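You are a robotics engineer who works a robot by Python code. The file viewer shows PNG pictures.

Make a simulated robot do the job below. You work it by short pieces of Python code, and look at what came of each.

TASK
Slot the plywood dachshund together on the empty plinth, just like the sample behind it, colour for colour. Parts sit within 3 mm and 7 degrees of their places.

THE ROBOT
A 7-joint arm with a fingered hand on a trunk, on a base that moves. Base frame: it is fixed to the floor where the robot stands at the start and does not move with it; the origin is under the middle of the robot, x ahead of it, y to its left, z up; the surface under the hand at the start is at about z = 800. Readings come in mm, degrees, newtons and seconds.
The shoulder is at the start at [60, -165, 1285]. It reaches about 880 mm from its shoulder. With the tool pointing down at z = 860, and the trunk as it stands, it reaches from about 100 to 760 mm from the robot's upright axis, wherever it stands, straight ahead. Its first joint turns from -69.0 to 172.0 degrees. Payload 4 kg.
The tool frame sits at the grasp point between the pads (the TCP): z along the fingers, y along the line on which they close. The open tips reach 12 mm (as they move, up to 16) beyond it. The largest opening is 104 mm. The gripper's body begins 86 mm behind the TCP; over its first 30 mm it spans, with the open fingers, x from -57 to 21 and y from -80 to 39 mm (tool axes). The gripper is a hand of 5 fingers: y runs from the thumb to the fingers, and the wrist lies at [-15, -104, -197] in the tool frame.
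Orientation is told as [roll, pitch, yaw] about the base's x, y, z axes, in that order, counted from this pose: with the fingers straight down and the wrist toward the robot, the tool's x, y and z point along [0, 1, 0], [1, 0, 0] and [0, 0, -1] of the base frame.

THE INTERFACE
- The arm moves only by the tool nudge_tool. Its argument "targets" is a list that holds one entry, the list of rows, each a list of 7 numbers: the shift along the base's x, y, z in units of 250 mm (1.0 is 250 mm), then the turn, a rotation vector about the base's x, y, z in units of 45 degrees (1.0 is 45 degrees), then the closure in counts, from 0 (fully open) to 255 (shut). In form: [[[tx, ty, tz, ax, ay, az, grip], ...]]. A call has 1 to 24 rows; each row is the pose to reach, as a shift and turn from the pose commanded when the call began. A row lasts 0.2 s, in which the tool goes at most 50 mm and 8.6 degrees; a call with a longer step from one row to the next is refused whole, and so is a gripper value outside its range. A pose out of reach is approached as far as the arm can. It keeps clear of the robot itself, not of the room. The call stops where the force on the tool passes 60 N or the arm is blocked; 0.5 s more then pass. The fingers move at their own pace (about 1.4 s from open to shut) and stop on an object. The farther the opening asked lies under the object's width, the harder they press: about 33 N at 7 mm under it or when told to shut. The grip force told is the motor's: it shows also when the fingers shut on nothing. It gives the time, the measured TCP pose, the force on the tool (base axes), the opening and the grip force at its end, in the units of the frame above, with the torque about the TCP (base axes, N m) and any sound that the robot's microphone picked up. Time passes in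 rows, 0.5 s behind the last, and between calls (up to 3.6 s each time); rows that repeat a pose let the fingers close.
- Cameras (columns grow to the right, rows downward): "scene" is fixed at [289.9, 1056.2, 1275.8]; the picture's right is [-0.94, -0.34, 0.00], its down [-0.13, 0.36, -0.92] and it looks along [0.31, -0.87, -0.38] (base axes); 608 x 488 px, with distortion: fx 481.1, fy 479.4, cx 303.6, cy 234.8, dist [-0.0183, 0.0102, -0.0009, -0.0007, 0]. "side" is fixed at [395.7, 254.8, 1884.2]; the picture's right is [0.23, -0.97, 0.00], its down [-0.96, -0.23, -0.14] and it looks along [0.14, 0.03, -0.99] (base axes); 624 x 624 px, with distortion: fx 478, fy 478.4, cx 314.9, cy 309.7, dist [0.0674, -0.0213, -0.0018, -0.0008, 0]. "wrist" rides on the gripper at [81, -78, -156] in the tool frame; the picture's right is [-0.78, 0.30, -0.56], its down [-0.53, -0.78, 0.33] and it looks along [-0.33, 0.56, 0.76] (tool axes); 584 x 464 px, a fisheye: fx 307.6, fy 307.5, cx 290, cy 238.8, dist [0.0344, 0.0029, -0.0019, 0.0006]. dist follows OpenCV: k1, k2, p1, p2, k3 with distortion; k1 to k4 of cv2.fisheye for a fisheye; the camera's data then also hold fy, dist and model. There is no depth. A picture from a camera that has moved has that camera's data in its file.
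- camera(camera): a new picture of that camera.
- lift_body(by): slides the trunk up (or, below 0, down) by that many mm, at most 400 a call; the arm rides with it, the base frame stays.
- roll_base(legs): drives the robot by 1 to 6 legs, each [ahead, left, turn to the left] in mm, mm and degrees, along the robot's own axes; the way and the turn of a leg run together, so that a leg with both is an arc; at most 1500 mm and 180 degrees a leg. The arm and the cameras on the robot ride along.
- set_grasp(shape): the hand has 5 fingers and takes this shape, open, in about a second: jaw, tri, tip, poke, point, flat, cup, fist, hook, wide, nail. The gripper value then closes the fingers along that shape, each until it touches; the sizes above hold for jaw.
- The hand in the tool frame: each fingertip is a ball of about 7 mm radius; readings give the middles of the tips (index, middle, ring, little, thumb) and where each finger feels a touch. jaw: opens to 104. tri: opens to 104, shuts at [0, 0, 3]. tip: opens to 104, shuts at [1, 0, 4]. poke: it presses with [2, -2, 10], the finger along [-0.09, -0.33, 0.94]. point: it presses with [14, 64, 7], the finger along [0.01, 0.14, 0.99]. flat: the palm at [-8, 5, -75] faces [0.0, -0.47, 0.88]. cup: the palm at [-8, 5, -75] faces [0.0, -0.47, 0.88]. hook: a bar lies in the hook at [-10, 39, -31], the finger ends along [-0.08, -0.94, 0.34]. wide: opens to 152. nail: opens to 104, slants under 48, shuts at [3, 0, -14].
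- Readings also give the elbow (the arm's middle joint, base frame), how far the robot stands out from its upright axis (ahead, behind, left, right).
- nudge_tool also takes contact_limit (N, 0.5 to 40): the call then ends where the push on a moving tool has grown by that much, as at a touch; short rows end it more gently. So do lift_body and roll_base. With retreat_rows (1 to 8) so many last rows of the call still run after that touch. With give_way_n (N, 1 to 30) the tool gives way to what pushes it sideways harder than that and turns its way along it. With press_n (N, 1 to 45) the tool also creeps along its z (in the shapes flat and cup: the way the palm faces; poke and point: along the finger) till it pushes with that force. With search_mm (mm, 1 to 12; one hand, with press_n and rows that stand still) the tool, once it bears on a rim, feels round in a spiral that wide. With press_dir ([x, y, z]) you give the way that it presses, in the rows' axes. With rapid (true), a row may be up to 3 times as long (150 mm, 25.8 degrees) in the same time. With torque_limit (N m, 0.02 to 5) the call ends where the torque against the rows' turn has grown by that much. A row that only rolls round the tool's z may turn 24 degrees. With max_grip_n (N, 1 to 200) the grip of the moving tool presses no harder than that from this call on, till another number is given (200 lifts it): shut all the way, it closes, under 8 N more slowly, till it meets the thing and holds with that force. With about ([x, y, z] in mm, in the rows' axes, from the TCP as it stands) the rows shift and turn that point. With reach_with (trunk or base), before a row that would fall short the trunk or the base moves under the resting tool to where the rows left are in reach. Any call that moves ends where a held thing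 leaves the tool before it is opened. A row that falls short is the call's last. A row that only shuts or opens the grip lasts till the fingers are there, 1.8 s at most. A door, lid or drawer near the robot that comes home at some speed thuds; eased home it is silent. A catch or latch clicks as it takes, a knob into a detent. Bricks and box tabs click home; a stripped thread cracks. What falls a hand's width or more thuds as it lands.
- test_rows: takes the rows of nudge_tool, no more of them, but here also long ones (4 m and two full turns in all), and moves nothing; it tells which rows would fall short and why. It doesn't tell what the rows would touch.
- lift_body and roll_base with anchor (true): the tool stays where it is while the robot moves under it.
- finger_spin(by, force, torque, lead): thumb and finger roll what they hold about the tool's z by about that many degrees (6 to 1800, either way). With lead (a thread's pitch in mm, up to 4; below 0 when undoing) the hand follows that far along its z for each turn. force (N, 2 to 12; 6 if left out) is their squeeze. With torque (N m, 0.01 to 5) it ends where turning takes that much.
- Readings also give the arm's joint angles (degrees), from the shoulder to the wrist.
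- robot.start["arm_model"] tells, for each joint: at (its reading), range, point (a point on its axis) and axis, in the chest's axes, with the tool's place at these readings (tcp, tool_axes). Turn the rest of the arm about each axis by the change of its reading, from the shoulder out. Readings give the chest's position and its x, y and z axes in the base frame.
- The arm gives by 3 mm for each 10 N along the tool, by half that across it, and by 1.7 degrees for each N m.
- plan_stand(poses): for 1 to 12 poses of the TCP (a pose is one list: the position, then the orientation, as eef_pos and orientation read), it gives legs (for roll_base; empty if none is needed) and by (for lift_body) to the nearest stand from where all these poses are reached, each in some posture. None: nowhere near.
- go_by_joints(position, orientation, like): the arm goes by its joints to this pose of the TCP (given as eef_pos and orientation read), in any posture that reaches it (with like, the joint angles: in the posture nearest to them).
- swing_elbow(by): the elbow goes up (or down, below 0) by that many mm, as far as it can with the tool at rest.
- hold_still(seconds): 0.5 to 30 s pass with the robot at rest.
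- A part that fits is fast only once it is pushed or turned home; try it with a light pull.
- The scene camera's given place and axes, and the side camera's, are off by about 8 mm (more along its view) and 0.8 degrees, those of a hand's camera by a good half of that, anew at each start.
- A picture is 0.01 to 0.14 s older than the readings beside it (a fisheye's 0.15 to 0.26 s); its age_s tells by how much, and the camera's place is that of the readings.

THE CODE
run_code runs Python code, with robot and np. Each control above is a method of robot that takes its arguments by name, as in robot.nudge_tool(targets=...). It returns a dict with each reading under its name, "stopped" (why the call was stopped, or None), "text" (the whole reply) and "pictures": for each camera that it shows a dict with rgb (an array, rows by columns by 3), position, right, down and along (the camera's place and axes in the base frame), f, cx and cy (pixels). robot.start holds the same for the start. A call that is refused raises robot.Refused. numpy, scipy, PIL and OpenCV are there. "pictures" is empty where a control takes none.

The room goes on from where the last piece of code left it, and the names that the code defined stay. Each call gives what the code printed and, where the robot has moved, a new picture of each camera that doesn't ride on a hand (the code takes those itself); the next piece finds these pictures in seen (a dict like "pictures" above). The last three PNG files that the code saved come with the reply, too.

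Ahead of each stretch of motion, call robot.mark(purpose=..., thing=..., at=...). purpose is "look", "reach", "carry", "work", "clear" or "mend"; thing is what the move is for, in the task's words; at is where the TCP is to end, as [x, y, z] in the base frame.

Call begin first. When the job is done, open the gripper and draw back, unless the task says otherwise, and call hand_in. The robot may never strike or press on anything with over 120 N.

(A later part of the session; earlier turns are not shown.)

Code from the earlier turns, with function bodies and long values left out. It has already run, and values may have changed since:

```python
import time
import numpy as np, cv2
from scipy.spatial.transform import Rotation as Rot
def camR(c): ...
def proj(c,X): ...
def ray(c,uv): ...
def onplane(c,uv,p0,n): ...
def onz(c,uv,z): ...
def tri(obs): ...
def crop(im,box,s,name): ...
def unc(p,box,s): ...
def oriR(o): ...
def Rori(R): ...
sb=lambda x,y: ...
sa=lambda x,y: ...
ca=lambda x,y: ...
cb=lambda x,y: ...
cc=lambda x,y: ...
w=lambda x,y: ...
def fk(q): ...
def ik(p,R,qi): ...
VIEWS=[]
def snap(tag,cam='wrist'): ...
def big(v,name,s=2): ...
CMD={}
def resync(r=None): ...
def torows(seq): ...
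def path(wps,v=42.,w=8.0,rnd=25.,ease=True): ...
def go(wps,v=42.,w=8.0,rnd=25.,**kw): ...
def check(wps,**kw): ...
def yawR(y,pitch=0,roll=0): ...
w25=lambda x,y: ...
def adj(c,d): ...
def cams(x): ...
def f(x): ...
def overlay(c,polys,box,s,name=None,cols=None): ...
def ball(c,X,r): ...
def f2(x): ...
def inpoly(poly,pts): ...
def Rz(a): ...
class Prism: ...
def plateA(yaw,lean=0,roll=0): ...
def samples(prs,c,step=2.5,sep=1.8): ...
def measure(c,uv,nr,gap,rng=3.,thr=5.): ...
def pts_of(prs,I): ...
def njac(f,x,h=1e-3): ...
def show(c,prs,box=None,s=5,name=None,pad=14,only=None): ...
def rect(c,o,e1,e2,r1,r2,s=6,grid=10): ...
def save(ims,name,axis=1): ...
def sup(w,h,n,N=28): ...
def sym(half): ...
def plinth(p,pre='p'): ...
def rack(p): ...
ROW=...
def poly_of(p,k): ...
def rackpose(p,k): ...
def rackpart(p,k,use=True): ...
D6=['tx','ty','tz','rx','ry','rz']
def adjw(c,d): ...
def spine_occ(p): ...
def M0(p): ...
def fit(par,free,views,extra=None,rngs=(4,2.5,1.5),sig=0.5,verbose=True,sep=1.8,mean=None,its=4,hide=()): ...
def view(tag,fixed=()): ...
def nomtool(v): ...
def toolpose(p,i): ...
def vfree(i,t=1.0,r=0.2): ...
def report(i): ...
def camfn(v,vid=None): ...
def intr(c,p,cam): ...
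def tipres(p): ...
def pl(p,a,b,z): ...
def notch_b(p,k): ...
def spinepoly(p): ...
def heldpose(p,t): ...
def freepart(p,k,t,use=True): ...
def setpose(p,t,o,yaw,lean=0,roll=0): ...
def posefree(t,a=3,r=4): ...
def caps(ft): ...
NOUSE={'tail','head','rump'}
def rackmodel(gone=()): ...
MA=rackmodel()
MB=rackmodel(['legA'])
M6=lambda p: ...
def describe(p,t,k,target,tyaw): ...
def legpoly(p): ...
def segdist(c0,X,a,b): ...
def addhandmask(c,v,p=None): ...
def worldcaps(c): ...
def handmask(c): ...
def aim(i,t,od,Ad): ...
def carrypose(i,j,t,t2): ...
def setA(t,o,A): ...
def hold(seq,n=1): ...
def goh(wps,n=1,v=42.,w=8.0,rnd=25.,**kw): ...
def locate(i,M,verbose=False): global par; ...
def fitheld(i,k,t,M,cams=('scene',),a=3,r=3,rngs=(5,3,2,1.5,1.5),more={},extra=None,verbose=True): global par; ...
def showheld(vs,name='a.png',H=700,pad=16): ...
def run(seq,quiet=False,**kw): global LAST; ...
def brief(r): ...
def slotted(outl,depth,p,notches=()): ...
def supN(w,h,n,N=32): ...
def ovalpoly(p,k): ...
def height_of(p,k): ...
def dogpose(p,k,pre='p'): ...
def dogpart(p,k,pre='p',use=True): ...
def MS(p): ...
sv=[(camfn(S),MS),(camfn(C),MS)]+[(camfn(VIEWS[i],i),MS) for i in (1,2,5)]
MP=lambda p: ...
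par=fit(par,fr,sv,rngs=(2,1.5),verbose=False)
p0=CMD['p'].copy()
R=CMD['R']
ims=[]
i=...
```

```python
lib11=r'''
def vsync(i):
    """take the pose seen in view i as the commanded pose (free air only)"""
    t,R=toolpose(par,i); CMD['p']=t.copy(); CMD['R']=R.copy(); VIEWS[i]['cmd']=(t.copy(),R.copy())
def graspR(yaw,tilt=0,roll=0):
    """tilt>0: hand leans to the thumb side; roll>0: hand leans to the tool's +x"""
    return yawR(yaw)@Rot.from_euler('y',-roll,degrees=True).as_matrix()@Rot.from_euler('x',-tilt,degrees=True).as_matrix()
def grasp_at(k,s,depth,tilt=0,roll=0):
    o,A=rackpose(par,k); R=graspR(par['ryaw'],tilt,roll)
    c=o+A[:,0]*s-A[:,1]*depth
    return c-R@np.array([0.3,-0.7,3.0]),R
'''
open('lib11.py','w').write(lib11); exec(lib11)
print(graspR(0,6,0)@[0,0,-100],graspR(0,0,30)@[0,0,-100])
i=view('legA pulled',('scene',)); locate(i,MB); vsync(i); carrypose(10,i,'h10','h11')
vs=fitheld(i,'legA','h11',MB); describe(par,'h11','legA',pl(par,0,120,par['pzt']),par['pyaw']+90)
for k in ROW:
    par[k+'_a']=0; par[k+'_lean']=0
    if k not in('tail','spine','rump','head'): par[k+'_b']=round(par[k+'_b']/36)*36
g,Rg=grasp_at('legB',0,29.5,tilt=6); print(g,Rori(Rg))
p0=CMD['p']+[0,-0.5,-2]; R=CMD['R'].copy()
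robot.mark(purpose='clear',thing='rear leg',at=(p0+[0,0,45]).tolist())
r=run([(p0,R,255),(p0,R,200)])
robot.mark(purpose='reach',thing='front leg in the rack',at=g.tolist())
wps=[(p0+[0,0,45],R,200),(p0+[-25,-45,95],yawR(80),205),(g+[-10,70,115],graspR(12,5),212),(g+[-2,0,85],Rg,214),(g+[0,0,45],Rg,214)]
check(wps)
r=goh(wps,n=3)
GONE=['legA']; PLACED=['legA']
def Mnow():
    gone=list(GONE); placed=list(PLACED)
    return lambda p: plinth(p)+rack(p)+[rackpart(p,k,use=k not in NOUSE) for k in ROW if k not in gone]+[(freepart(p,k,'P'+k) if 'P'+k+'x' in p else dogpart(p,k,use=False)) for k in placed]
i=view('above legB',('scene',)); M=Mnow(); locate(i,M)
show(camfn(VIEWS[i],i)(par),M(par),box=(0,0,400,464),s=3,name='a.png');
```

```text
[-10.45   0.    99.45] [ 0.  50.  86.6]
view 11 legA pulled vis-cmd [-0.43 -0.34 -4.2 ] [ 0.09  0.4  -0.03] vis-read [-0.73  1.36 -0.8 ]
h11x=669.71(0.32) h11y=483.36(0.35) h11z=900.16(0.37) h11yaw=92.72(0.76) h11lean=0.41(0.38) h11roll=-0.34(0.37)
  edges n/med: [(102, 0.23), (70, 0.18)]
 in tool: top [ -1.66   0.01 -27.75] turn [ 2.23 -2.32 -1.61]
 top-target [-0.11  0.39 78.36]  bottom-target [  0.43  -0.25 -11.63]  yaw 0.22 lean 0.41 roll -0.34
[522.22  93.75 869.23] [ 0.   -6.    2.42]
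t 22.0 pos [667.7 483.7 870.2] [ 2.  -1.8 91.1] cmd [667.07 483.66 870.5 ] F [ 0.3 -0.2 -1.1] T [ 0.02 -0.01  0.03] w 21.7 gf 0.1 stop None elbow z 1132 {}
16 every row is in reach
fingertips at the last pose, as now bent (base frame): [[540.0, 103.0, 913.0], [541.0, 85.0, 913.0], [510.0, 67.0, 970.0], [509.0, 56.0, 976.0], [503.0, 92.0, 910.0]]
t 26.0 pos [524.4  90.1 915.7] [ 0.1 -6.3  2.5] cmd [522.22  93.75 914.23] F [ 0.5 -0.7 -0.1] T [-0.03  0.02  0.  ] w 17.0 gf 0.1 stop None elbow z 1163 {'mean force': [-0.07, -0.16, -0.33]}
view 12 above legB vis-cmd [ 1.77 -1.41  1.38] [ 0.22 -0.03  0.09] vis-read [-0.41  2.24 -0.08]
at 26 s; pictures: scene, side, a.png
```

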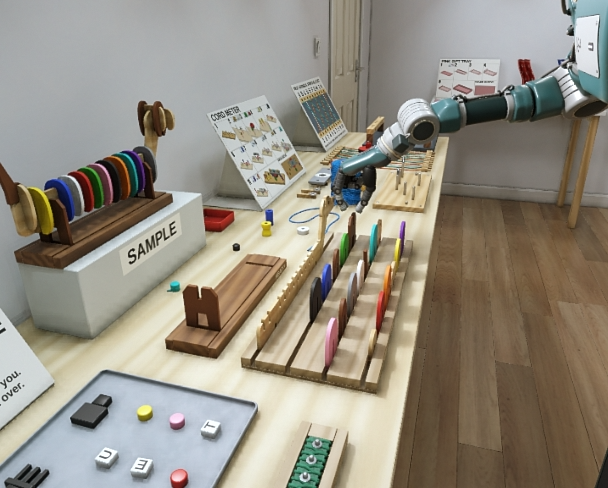

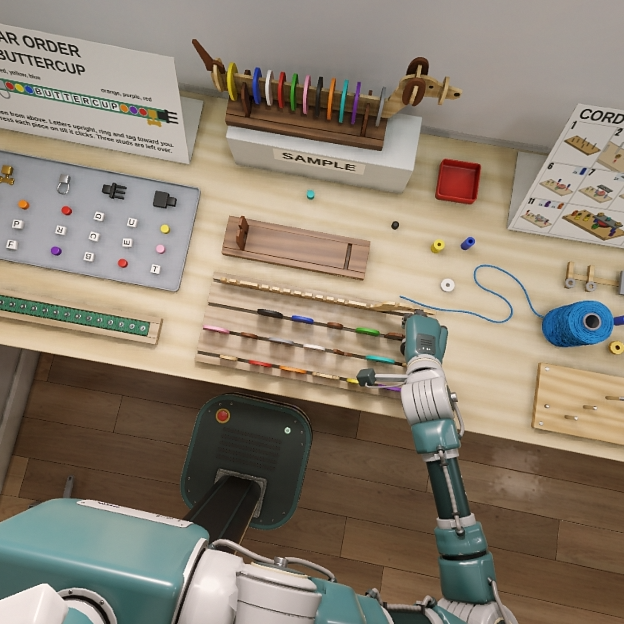

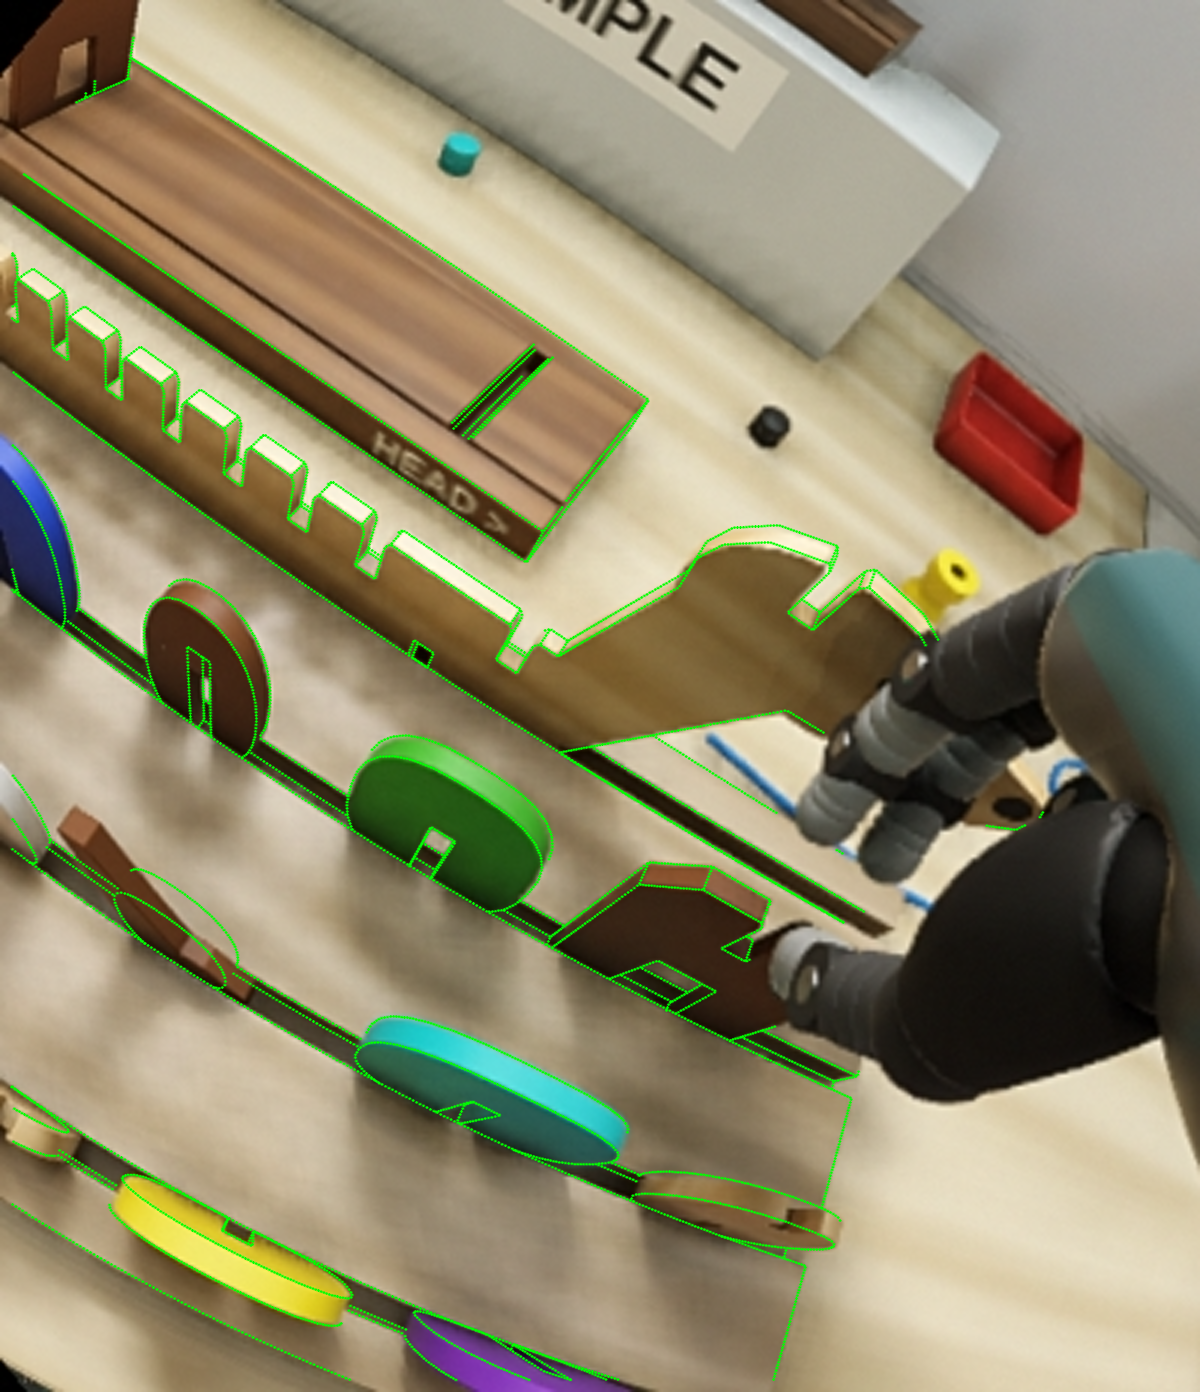

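```python
vsync(12)
seq=path([(g,Rg,214)],v=20)+[(g,Rg,255)]
r=run(seq,max_grip_n=20); print(r['fingertips'])
assert r['touch'][0] is not None and r['touch'][4] is not None
GONE.append('legB')
# predicted pose of the leg in the tool, and the hover pose over the slot
oB,AB=rackpose(par,'legB'); inT=(Rg.T@(oB-g),Rg.T@AB)
def toolfor(inT,od,Ad):
    R=Ad@inT[1].T; return od-R@inT[0],R
Ad=plateA(par['pyaw']+90); od=pl(par,0,-120,par['pzt']+90+14)
ph,Rh=toolfor(inT,od,Ad); print(ph,Rori(Rh))
robot.mark(purpose='carry',thing='front leg to the plinth slot',at=(ph-[0,0,28]).tolist())
wps=[(g+[0,0,30],Rg,255),(g+[-4,5,95],Rg,255),(g+[10,120,100],graspR(30,6),255),(ph+[-35,0,62],graspR(85,6),255),(ph+[0,0,25],Rh,255),(ph,Rh,255)]
check(wps)
r=goh(wps,n=3)
i=view('hover legB',('scene',)); M=Mnow(); locate(i,M)
t,R=toolpose(par,i); setA('h',t+R@inT[0],R@inT[1])
vs=fitheld(i,'legB','h',M,r=4); describe(par,'h','legB',pl(par,0,-120,par['pzt']),par['pyaw']+90); showheld(vs,H=600)
```

```text
t 28.7 pos [519.5  94.  868. ] [ 0.1 -6.3  2.5] cmd [522.22  93.75 869.23] F [ 0.1  0.2 -0.4] T [ 0.01 -0.05 -0.01] w 1.9 gf 19.9 stop None elbow z 1138 {'touch': [[7.5, 4.1, 3.4], [-9.7, 2.4, 3.9], None, None, [-0.7, -1.5, 3.1]]}
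[[8.0, 8.2, 4.8], [-9.9, 8.1, 2.5], [-24.7, -6.9, -59.8], [-36.2, -7.1, -66.7], [-0.3, -7.0, 3.1]]
[680.6  243.6  899.36] [ 0.  -6.  92.5]
16 every row is in reach
fingertips at the last pose, as now bent (base frame): [[670.0, 252.0, 896.0], [688.0, 253.0, 897.0], [704.0, 232.0, 958.0], [715.0, 232.0, 964.0], [679.0, 238.0, 895.0]]
t 32.8 pos [680.6 243.7 898.3] [ 0.  -6.2 92.1] cmd [680.6  243.6  899.36] F [-0.4 -0.2  0. ] T [-0.02 -0.03  0.04] w 2.0 gf 19.9 stop None elbow z 1158 {'mean force': [0.3, 0.13, -0.05], 'touch': [[6.7, 2.6, 2.5], [-10.1, 3.8, 2.2], None, None, [-0.6, -2.4, 3.7]]}
view 13 hover legB vis-cmd [-1.65  0.81 -1.19] [ 0.09 -0.13 -0.46] vis-read [-1.66  0.71 -0.13]
hx=680.25(0.24) hy=244.55(0.36) hz=925.91(0.40) hyaw=91.68(0.46) hlean=-0.79(0.31) hroll=-1.56(0.21)
  edges n/med: [(150, 0.18), (37, 0.15)]
 in tool: top [ -1.27   3.05 -27.57] turn [ 5.34 -1.67  0.27]
 top-target [ -0.     1.35 104.11]  bottom-target [ 2.46  2.55 14.15]  yaw -0.82 lean -0.79 roll -1.56
at 33 s; pictures: scene, side, a.png
```

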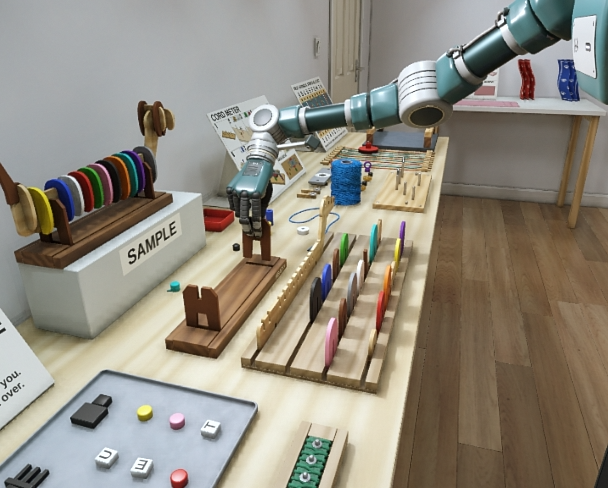

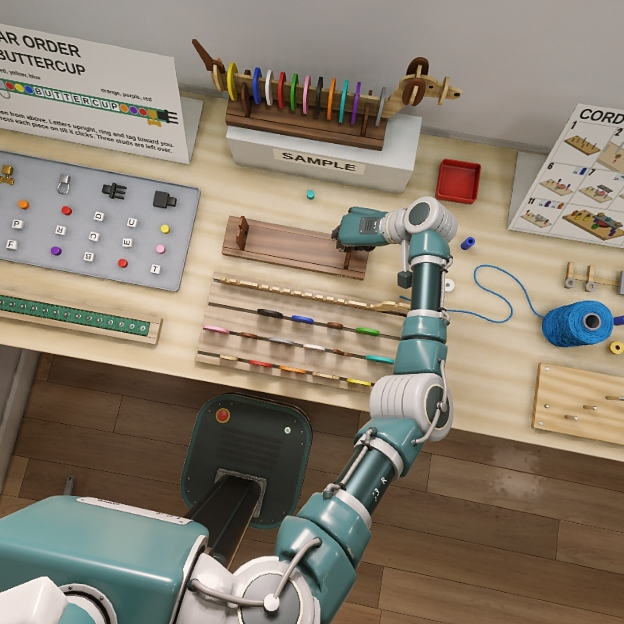

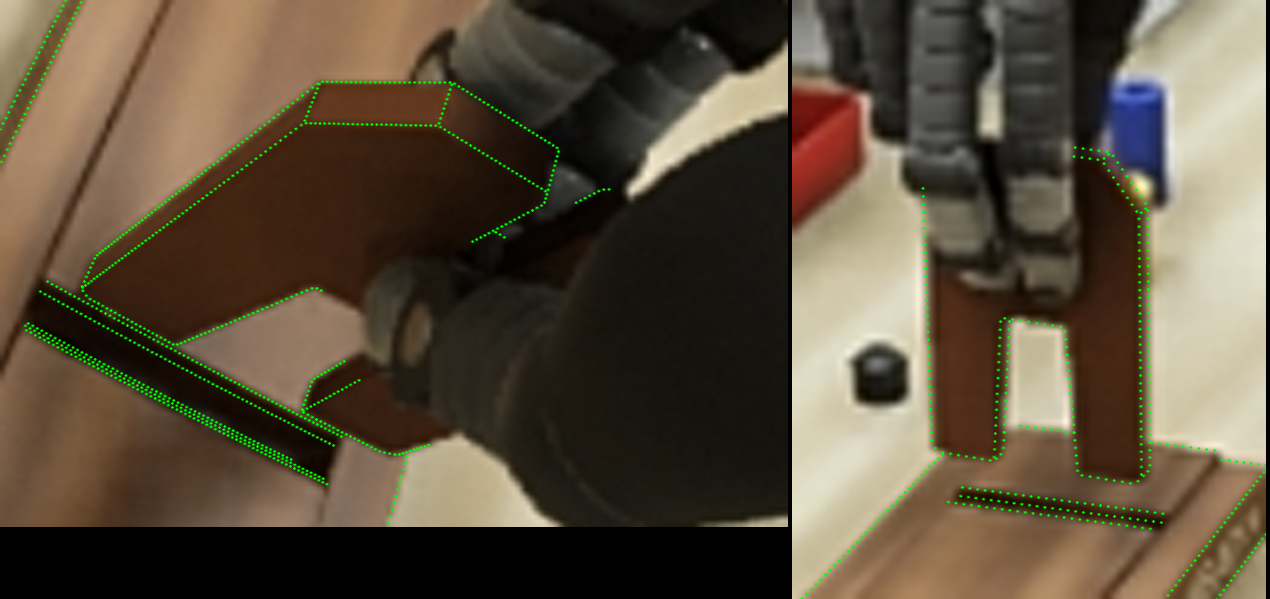

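```python
def insert(i,t,od,Ad,h0,h1=-0.5,step=4.5,limit=8,g=255):
    """align h0 above the seated pose od, then go straight down to h1 above it"""
    p1,R1=aim(i,t,od+[0,0,h0],Ad)
    seq=hold(path([(p1,R1,g)],v=5,w=1.5,ease=False),1)
    n=int(np.ceil((h0-h1)/step)); seq+=[(p1-[0,0,(h0-h1)*(j+1)/n],R1,g) for j in range(n)]
    r=run(seq,contact_limit=limit); print(' height over seat (cmd)',round(CMD['p'][2]-p1[2]+h0,1)); return r,p1,R1
par['legD']=13.7
od,Ad=dogpose(par,'legB')
r,p1,R1=insert(13,'h',od,Ad,h0=13.7+5,h1=-1.5)
```

```text
t 34.7 pos [679.4 241.5 870. ] [ 1.5 -5.6 93.1] cmd [679.92 241.82 870.1 ] F [-1.6  0.2  1.4] T [-0.01  0.04  0.02] w 2.2 gf 19.7 stop None elbow z 1159 {'touch': [[6.8, 2.8, 2.9], [-10.0, 2.9, 2.8], None, None, [-1.3, -3.3, 3.3]]}
 height over seat (cmd) -1.5
at 35 s; pictures: scene, side
```

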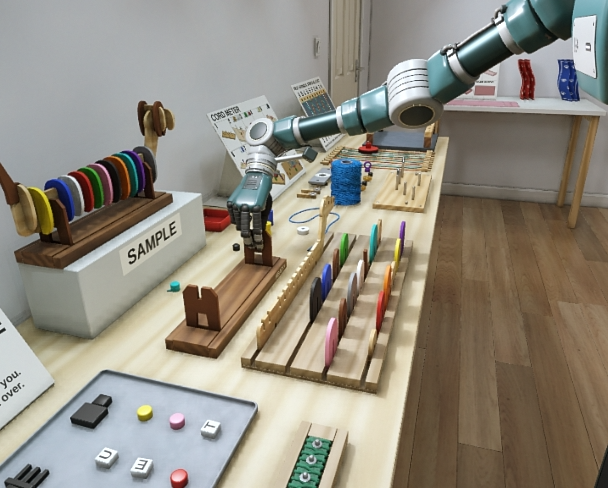

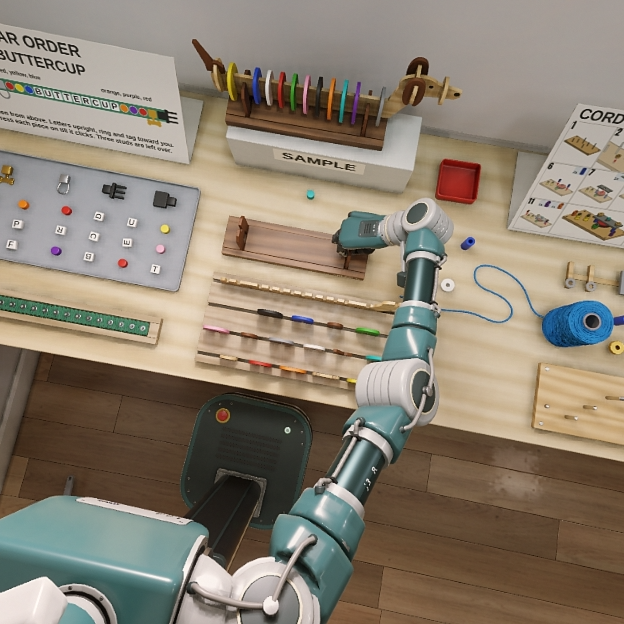

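```python
pp=spinepoly(par); q=np.roll(pp,-1,0); cr=pp[:,0]*q[:,1]-q[:,0]*pp[:,1]; com=((pp+q)*cr[:,None]).sum(0)/(3*cr.sum()); print('com',com,'area',cr.sum()/2)
def rackpose(p,k):
    A=plateA(p['ryaw']+p.get(k+'_yaw',0),p.get(k+'_lean',0),p.get(k+'_roll',0)); H=height_of(p,k)
    bot=np.array([p['rx'],p['ry'],p['gz']])+Rz(p['ryaw'])@[(1.5-ROW[k])*p['gP']+p.get(k+'_a',0),p[k+'_b'],0]
    return bot+A[:,1]*H,A
g,Rg=grasp_at('spine',com[0],25,tilt=2.5); print(g,Rori(Rg))
CMD['p']=CMD['p']+[-1.0,0.5,-0.7]
p0=CMD['p'].copy(); R=CMD['R'].copy()
robot.mark(purpose='clear',thing='front leg',at=(p0+[0,0,45]).tolist())
r=run([(p0,R,205)],max_grip_n=200)
PLACED.append('legB')
robot.mark(purpose='reach',thing='spine in the rack',at=g.tolist())
wps=[(p0+[0,0,48],R,205),(p0+[-30,15,75],graspR(70,5),208),(g+[10,5,100],graspR(15,3),210),(g+[0,0,55],Rg,210),(g,Rg,210)]
check(wps)
r=goh(wps,n=3)
i=view('at spine',('scene','side')); M=Mnow(); locate(i,M); print('off',toolpose(par,i)[0]-g)
show(camfn(VIEWS[i],i)(par),M(par),box=(0,0,584,464),s=2.5,name='a.png');
```

```text
com [-43.91 -12.38] area 23088.507485439855
[569.72 277.02 838.45] [-0.   -2.5   2.42]
t 36.8 pos [678.1 241.5 870.1] [ 1.4 -5.5 93. ] cmd [678.92 242.32 869.4 ] F [ 0.5 -0.6 -1. ] T [0.05 0.05 0.01] w 20.5 gf 0.0 stop None elbow z 1161 {'mean force': [-0.12, -0.01, 0.55]}
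16 every row is in reach
fingertips at the last pose, as now bent (base frame): [[585.0, 286.0, 835.0], [586.0, 269.0, 836.0], [560.0, 252.0, 894.0], [559.0, 241.0, 900.0], [551.0, 277.0, 835.0]]
t 41.3 pos [569.6 276.4 839.7] [ 0.  -2.5  2.5] cmd [569.72 277.02 838.45] F [ 0.2  0.6 -0.5] T [ 0.02  0.   -0.03] w 18.8 gf 0.0 stop None elbow z 1061 {'mean force': [-0.06, 0.35, -0.02]}
view 14 at spine vis-cmd [-1.05 -0.43  1.86] [0.14 0.04 0.08] vis-read [-0.93  0.19  0.61]
off [-1.05 -0.43  1.86]
at 41 s; pictures: scene, side, a.png
```

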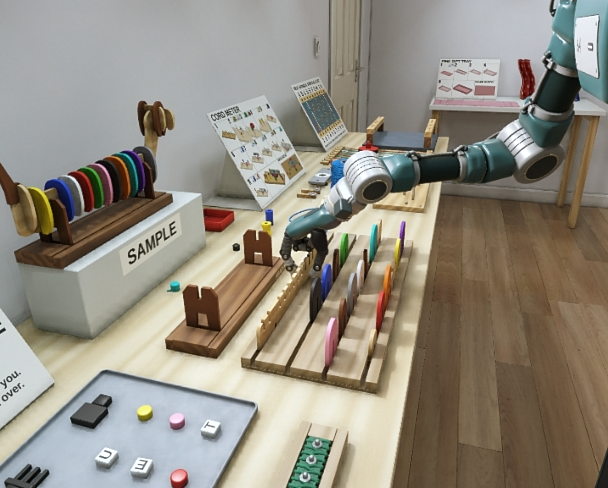

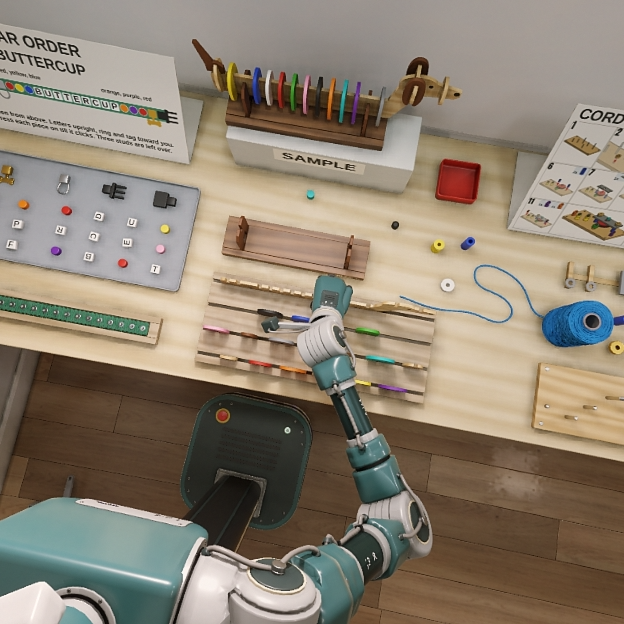

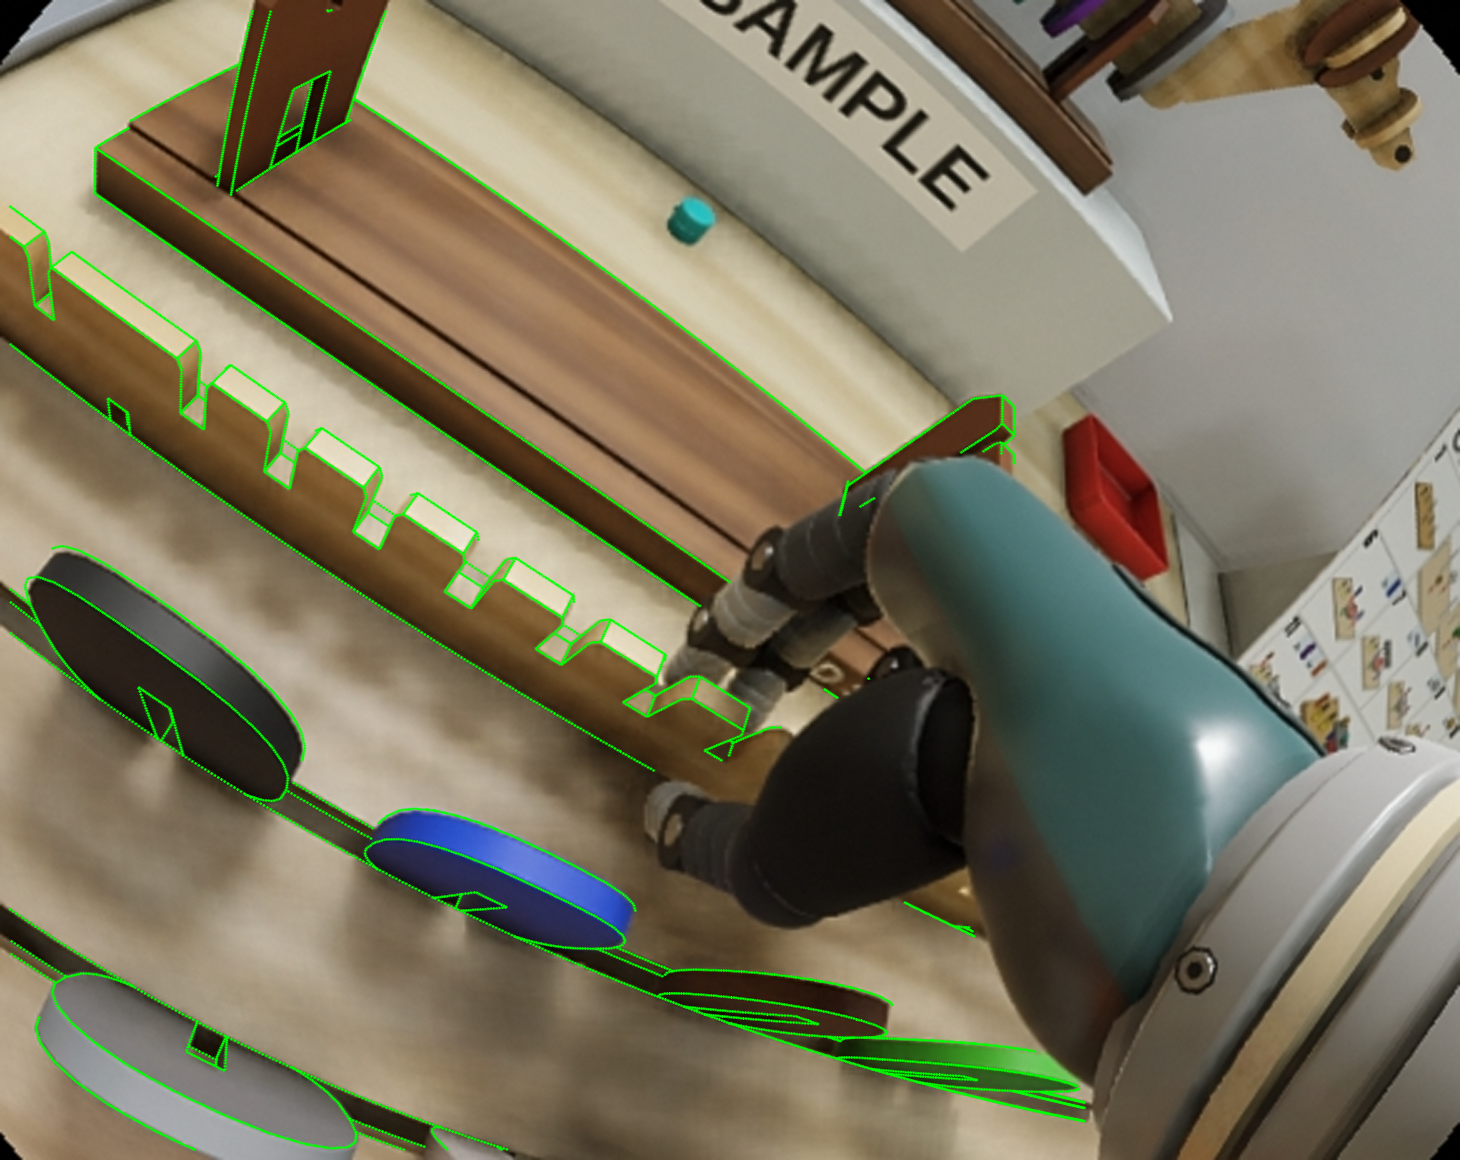

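```python
vsync(14)
r=run([(g,Rg,215),(g,Rg,255)]); print(r['fingertips'])
assert r['touch'][0] is not None and r['touch'][4] is not None
GONE.append('spine')
oB,AB=rackpose(par,'spine'); inT=(Rg.T@(oB-g),Rg.T@AB)
od,Ad=dogpose(par,'spine'); print(od)
ph,Rh=toolfor(inT,od+[0,0,53],Ad); print(ph,Rori(Rh))
robot.mark(purpose='carry',thing='spine onto the legs',at=(ph-[0,0,53]).tolist())
wps=[(g+[0,0,45],Rg,255),(g+[12,6,120],Rg,255),(ph+[-12,-4,18],Rh,255),(ph,Rh,255)]
r=goh(wps,n=3,v=25)
i=view('hover spine',('scene','side')); M=Mnow(); locate(i,M)
t,R=toolpose(par,i); setA('h',t+R@inT[0],R@inT[1])
big(VIEWS[i],'a.png',2)
```

```text
t 43.0 pos [570.5 275.4 836.9] [ 0.  -2.5  2.5] cmd [569.72 277.02 838.45] F [-0.2 -0.7 -0.2] T [ 0.04 -0.02 -0.04] w 0.9 gf 33.2 stop None elbow z 1057 {'touch': [[8.8, 2.3, 2.6], [-8.6, 2.1, 2.8], None, None, [0.8, -4.1, 2.6]]}
[[9.1, 6.0, 2.4], [-7.8, 6.2, 4.7], [-25.1, -7.0, -59.5], [-35.8, -8.6, -65.9], [0.1, -8.2, 2.2]]
[675.08 363.09 909.64]
[677.57 318.95 940.67] [ 0.  -2.5  2.5]
t 45.9 pos [677.3 319.6 937.7] [-0.4 -2.8  2.5] cmd [677.57 318.95 940.67] F [ 0.1  0.  -1.5] T [ 0.02 -0.01 -0.01] w 0.4 gf 32.8 stop None elbow z 1073 {'mean force': [-0.26, 0.12, -1.01], 'touch': [[9.1, 2.2, 3.1], [-8.1, 2.1, 3.1], None, None, [-0.4, -3.8, 2.5]]}
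view 15 hover spine vis-cmd [ 0.44  0.83 -1.86] [-0.21 -0.53  0.02] vis-read [0.71 0.18 1.11]
at 46 s; pictures: scene, side, a.png
```

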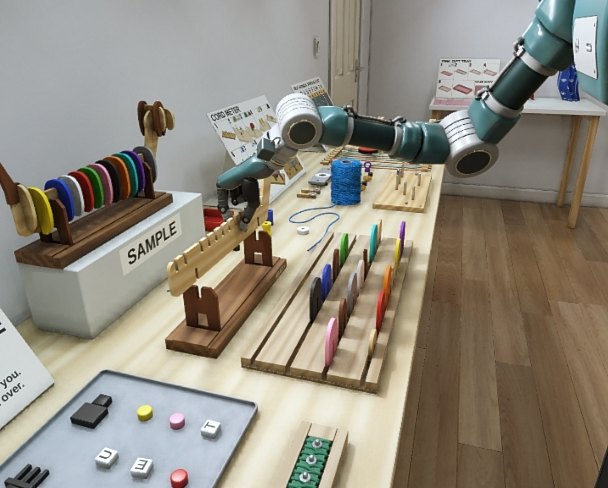

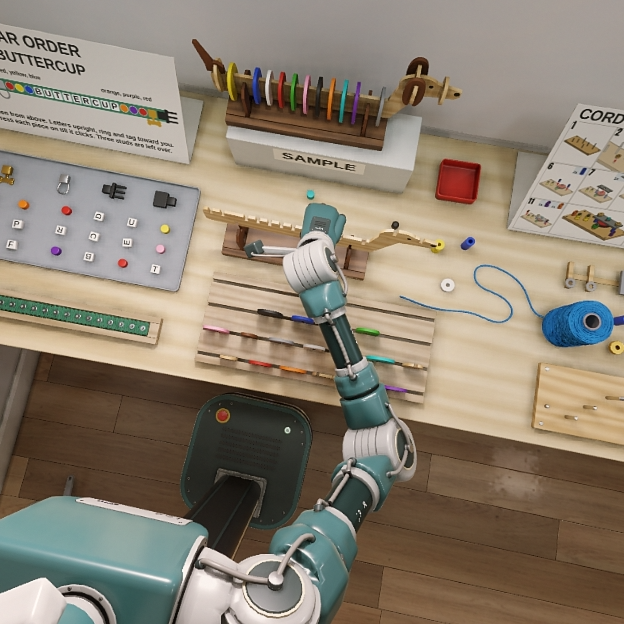

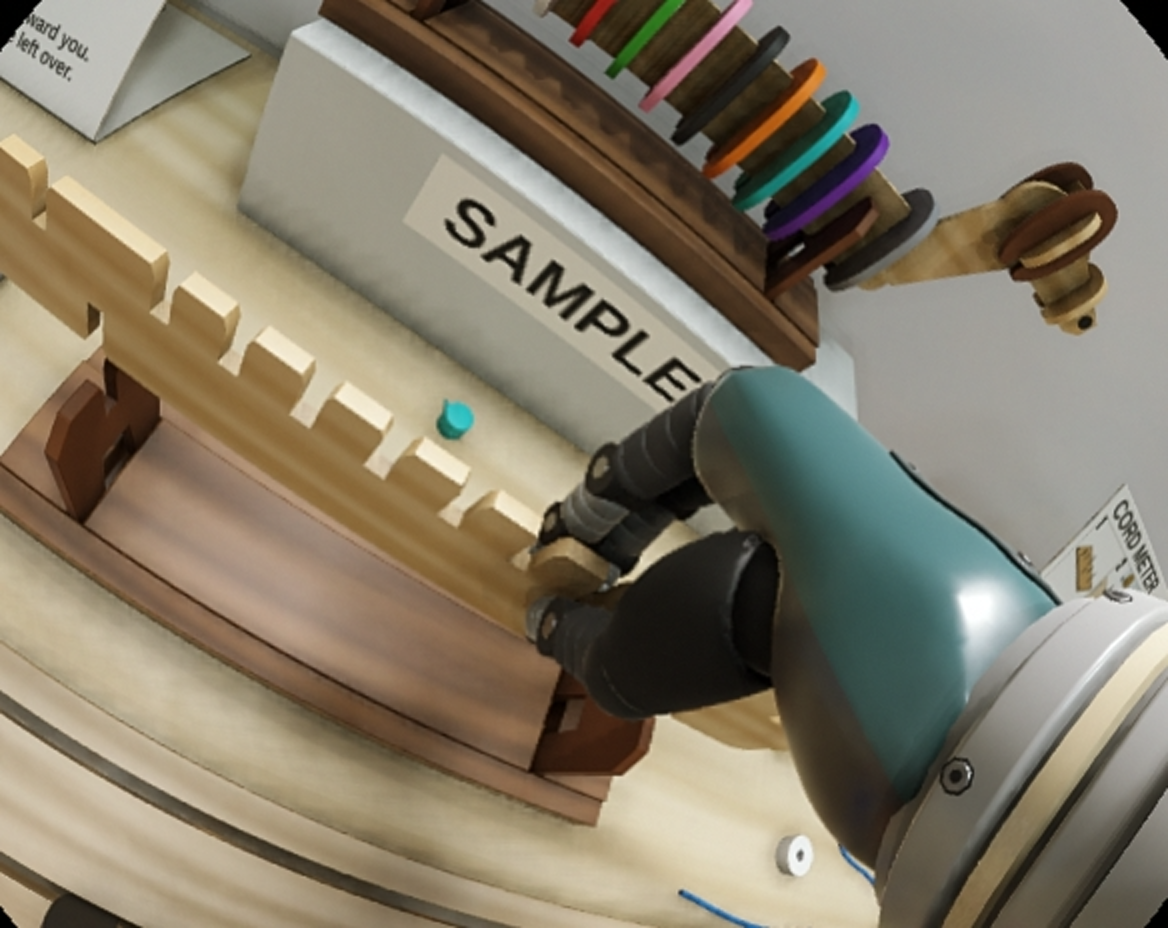

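```python
for k in('legA','legB'):
    o,A=dogpose(par,k); setA('P'+k,o,A)
M15=Mnow(); GONE.remove('spine'); M14=Mnow(); GONE.append('spine')
PLACED.remove('legB'); GONE.remove('legB'); GONE.remove('spine'); M12=Mnow(); PLACED.append('legB'); GONE+=['legB','spine']
vs=fitheld(15,'spine','h',M15,cams=('scene','side'),r=2,rngs=(8,5,3,2))
Mh=lambda p:M15(p)+[freepart(p,'spine','h')]
fx=[]
for i,Mx in ((15,Mh),(14,M14)):
    for cam in('scene','side'):
        c=VIEWS[i]['fx'][cam]; addhandmask(c,VIEWS[i]); fx.append((camfn(c),Mx))
allv=[(camfn(VIEWS[15],15),Mh),(camfn(VIEWS[14],14),M14),(camfn(VIEWS[12],12),M12),(camfn(VIEWS[0],0),MA),(camfn(VIEWS[5],5),MB)]+fx
fr={**posefree('h',2,1),**posefree('PlegA',.6,1.5),**posefree('PlegB',.6,1.5),**vfree(15),**vfree(14),**vfree(12),**vfree(0),**vfree(5),'px':1,'py':1,'pyaw':.2}
fr.update({k:1 for k in 'spN spH spT spHb spHz spSb spSz spHt spSt spNk spE spK spL spine_b slotW cham chamH legN'.split()})
for cam in('scene','side'):
    for k in D6: fr[cam+k]=3 if k[0]=='t' else .2
par=fit(par,fr,allv,rngs=(2,1.5,1.5),sep=1.5,hide=('v',))
def spinecheck(t):
    o,A=heldpose(par,t); Q=Rz(par['pyaw'])
    for k,b in(('legA',120),('legB',-120)):
        ol,Al=heldpose(par,'P'+k); print(k,'top-nominal',(ol-dogpose(par,k)[0])@Q,'spine notch - leg top',(o+A[:,0]*b-A[:,1]*par['spH']-ol)@Q)
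    print('spine yaw,lean,roll',par[t+'yaw']-par['pyaw'],par[t+'lean'],par[t+'roll'])
spinecheck('h')
a=show(allv[0][0](par),Mh(par),box=(0,50,400,420),s=3); b=show(fx[0][0](par),Mh(par),box=(155,165,295,350),s=5)
save([a,b],'a.png')
```

```text
hx=676.69(0.15) hy=363.91(0.09) hz=956.28(0.37) hyaw=1.51(0.08) hlean=-1.47(0.11) hroll=0.39(0.21)
  edges n/med: [(428, 0.48), (196, 0.85), (197, 1.0)]
 in tool: top [ 44.08   1.54 -17.58] turn [1.55 0.56 1.03]
hx=677.37(0.21) hy=364.57(0.25) hz=955.00(0.32) hyaw=1.66(0.08) hlean=-1.77(0.11) hroll=1.07(0.17) PlegAx=669.47(0.19) PlegAy=483.01(0.17) PlegAz=897.89(0.21) PlegAyaw=92.64(0.20) PlegAlean=0.08(0.20) PlegAroll=0.03(0.22) PlegBx=680.65(0.28) PlegBy=243.30(0.21) PlegBz=897.68(0.23) PlegByaw=93.11(0.41) PlegBlean=0.26(0.40) PlegBroll=0.02(0.38) px=675.12(0.05) py=363.16(0.09) pyaw=2.47(0.02) spN=17.94(0.14) spH=54.81(0.07) spT=184.62(0.19) spHb=-193.16(0.14) spHz=62.14(0.31) spSb=-245.01(0.56) spSz=52.02(0.80) spHt=81.62(0.17) spSt=65.27(0.67) spNk=-154.64(0.14) spE=-276.69(0.29) spK=-164.88(0.44) spL=20.96(0.45) spine_b=45.05(0.06) slotW=3.39(0.03) cham=1.47(0.07) chamH=3.07(0.30) legN=21.85(0.62) scenetx=5.31(0.44) scenety=4.63(0.57) scenetz=5.85(0.35) scenerx=0.71(0.04) scenery=0.26(0.03) scenerz=-0.54(0.03) sidetx=-1.83(1.79) sidety=-2.36(1.23) sidetz=0.31(0.47) siderx=0.35(0.07) sidery=-0.19(0.09) siderz=-0.45(0.02)
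  edges n/med: [(1416, 0.2), (2432, 0.15), (2412, 0.18), (1187, 0.16), (1101, 0.18), (1639, 0.19), (1042, 0.22), (1331, 0.16), (1245, 0.19)]
legA top-nominal [-0.48 -0.01 -0.21] spine notch - leg top [6.19 2.29 4.58]
legB top-nominal [ 0.35  0.02 -0.42] spine notch - leg top [1.96 2.32 0.31]
spine yaw,lean,roll -0.8147953088716067 -1.7657285703380576 1.069599386540447
at 46 s; pictures: a.png
```

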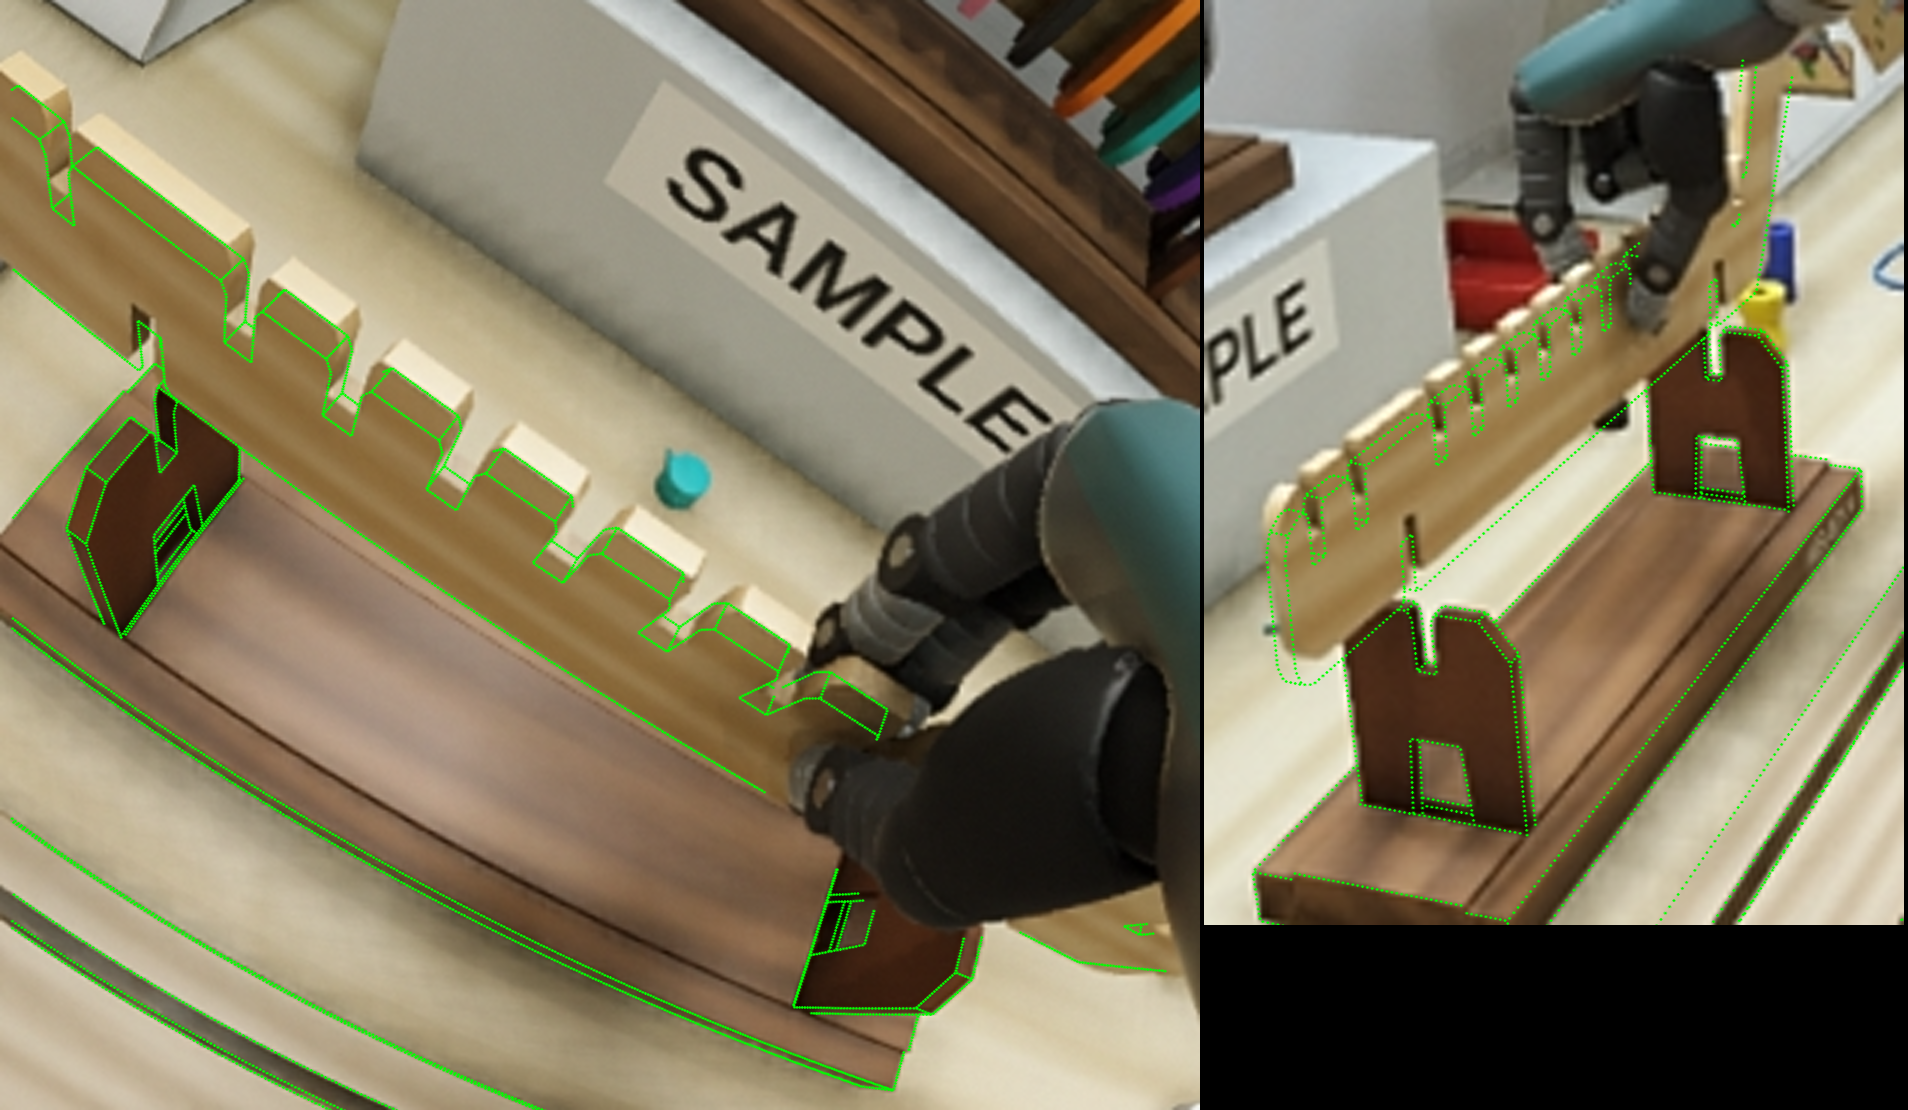

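```python
lib12=r'''
def score(p,vs):
    tot=0;n=0
    for cf,mf in vs:
        c=cf(p); I,uv,nr,gap,_=samples(mf(p),c,sep=1.5)
        if len(I)==0: continue
        off,wt=measure(c,uv,nr,gap,1.5); tot+=(np.sqrt(wt)*np.exp(-off**2/(2*.45**2))).sum(); n+=len(I)
    return tot/max(n,1)
def pinchres(i,t,s=0.7):
    """the plate's mid-plane passes through the middle of the pinch"""
    tp,R=toolpose(par,i); c=tp+R@VIEWS[i]['pinch']
    def ex(p):
        o,A=heldpose(p,t); return [(c-o)@A[:,2]/s]
    return ex
def fitheld(i,k,t,M,cams=('scene',),a=2,r=3,starts=None,more={},verbose=True):
    global par
    v=VIEWS[i]; ft=np.array(v['fingertips']); fing=ft[:2].mean(0) if ft[1][2]>-30 else ft[0]
    v['pinch']=(fing+ft[4])/2+[0,0.4,0]
    tp,R=toolpose(par,i); c0=tp+R@v['pinch']
    near=[q for q in M(par)]
    for q in near: q.use=False
    near=[q for q in near if q.name not in('rack',) and np.linalg.norm(q.o[:2]-c0[:2])<(400 if k=='spine' or q.name in('spine','plinth','rail') else 110)]
    Mh=lambda p:near+[freepart(p,k,t)]
    vs=[(camfn(v,i),Mh)]
    for cam in cams:
        c=v['fx'][cam]; addhandmask(c,v); vs.append((camfn(c),Mh))
    o0,A0=heldpose(par,t); o0=o0+A0[:,2]*((c0-o0)@A0[:,2]); setA(t,o0,A0); mean={q:par[q] for q in posefree(t)}; best=[]; ex=pinchres(i,t)
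    for st in (starts or [(0,0,0),(0,3,0),(0,-3,0),(0,0,3),(0,0,-3)]):
        Q=Rot.from_rotvec(np.radians(A0[:,1]*st[0]+A0[:,0]*st[1]+A0[:,2]*st[2])).as_matrix(); setA(t,c0+Q@(o0-c0),Q@A0)
        p=fit(par,posefree(t,a,r),vs,rngs=(4,2.5,2,1.5),sep=1.5,extra=ex,mean=mean,verbose=False); best.append((score(p,vs),p))
    best.sort(key=lambda b:-b[0]); par=best[0][1]; print(' scores',[round(b[0],2) for b in best])
    par=fit(par,{**posefree(t,a,r),**more},vs,rngs=(1.5,1.5),sep=1.5,extra=ex,mean=mean,verbose=verbose)
    o,A=heldpose(par,t); e=Rot.from_matrix(R.T@A@np.array([[1,0,0],[0,0,1],[0,-1,0.]]).T).as_rotvec(degrees=True)
    print(' in tool: top',R.T@(o-tp),'turn',e,'pinch off',round((c0-o)@A[:,2],2))
    return vs
'''
open('lib12.py','w').write(lib12); exec(lib12)
t,R=toolpose(par,15); setA('h',t+R@inT[0],R@inT[1])
t0=time.time()
vs=fitheld(15,'spine','h',M15,cams=('scene','side'),a=3,r=2,starts=[(y,l,ro) for y in(-2,-1,0,1) for l in (-2,2) for ro in(0,1)]); print(time.time()-t0)
spinecheck('h')
a=show(allv[0][0](par),Mh(par),box=(0,50,400,420),s=2.5); b=show(fx[0][0](par),Mh(par),box=(155,165,295,350),s=5)
save([a,b],'a.png')
```

```text
scores [np.float64(0.8), np.float64(0.8), np.float64(0.8), np.float64(0.8), np.float64(0.8), np.float64(0.8), np.float64(0.8), np.float64(0.79), np.float64(0.42), np.float64(0.37), np.float64(0.36), np.float64(0.32), np.float64(0.31), np.float64(0.3), np.float64(0.29), np.float64(0.28)]
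hx=677.94(0.07) hy=364.49(0.04) hz=963.57(0.13) hyaw=1.49(0.03) hlean=2.79(0.07) hroll=0.82(0.07)
  edges n/med: [(706, 0.14), (223, 0.19), (220, 0.16)]
 in tool: top [ 43.78   2.34 -24.86] turn [5.5  1.21 1.01] pinch off 0.19
158.3873291015625
legA top-nominal [-0.48 -0.01 -0.21] spine notch - leg top [ 2.75  2.02 12.65]
legB top-nominal [ 0.35  0.02 -0.42] spine notch - leg top [-2.17  2.04  9.44]
spine yaw,lean,roll -0.9787497947564119 2.787831079524161 0.8166589375243908
at 46 s; pictures: a.png
```

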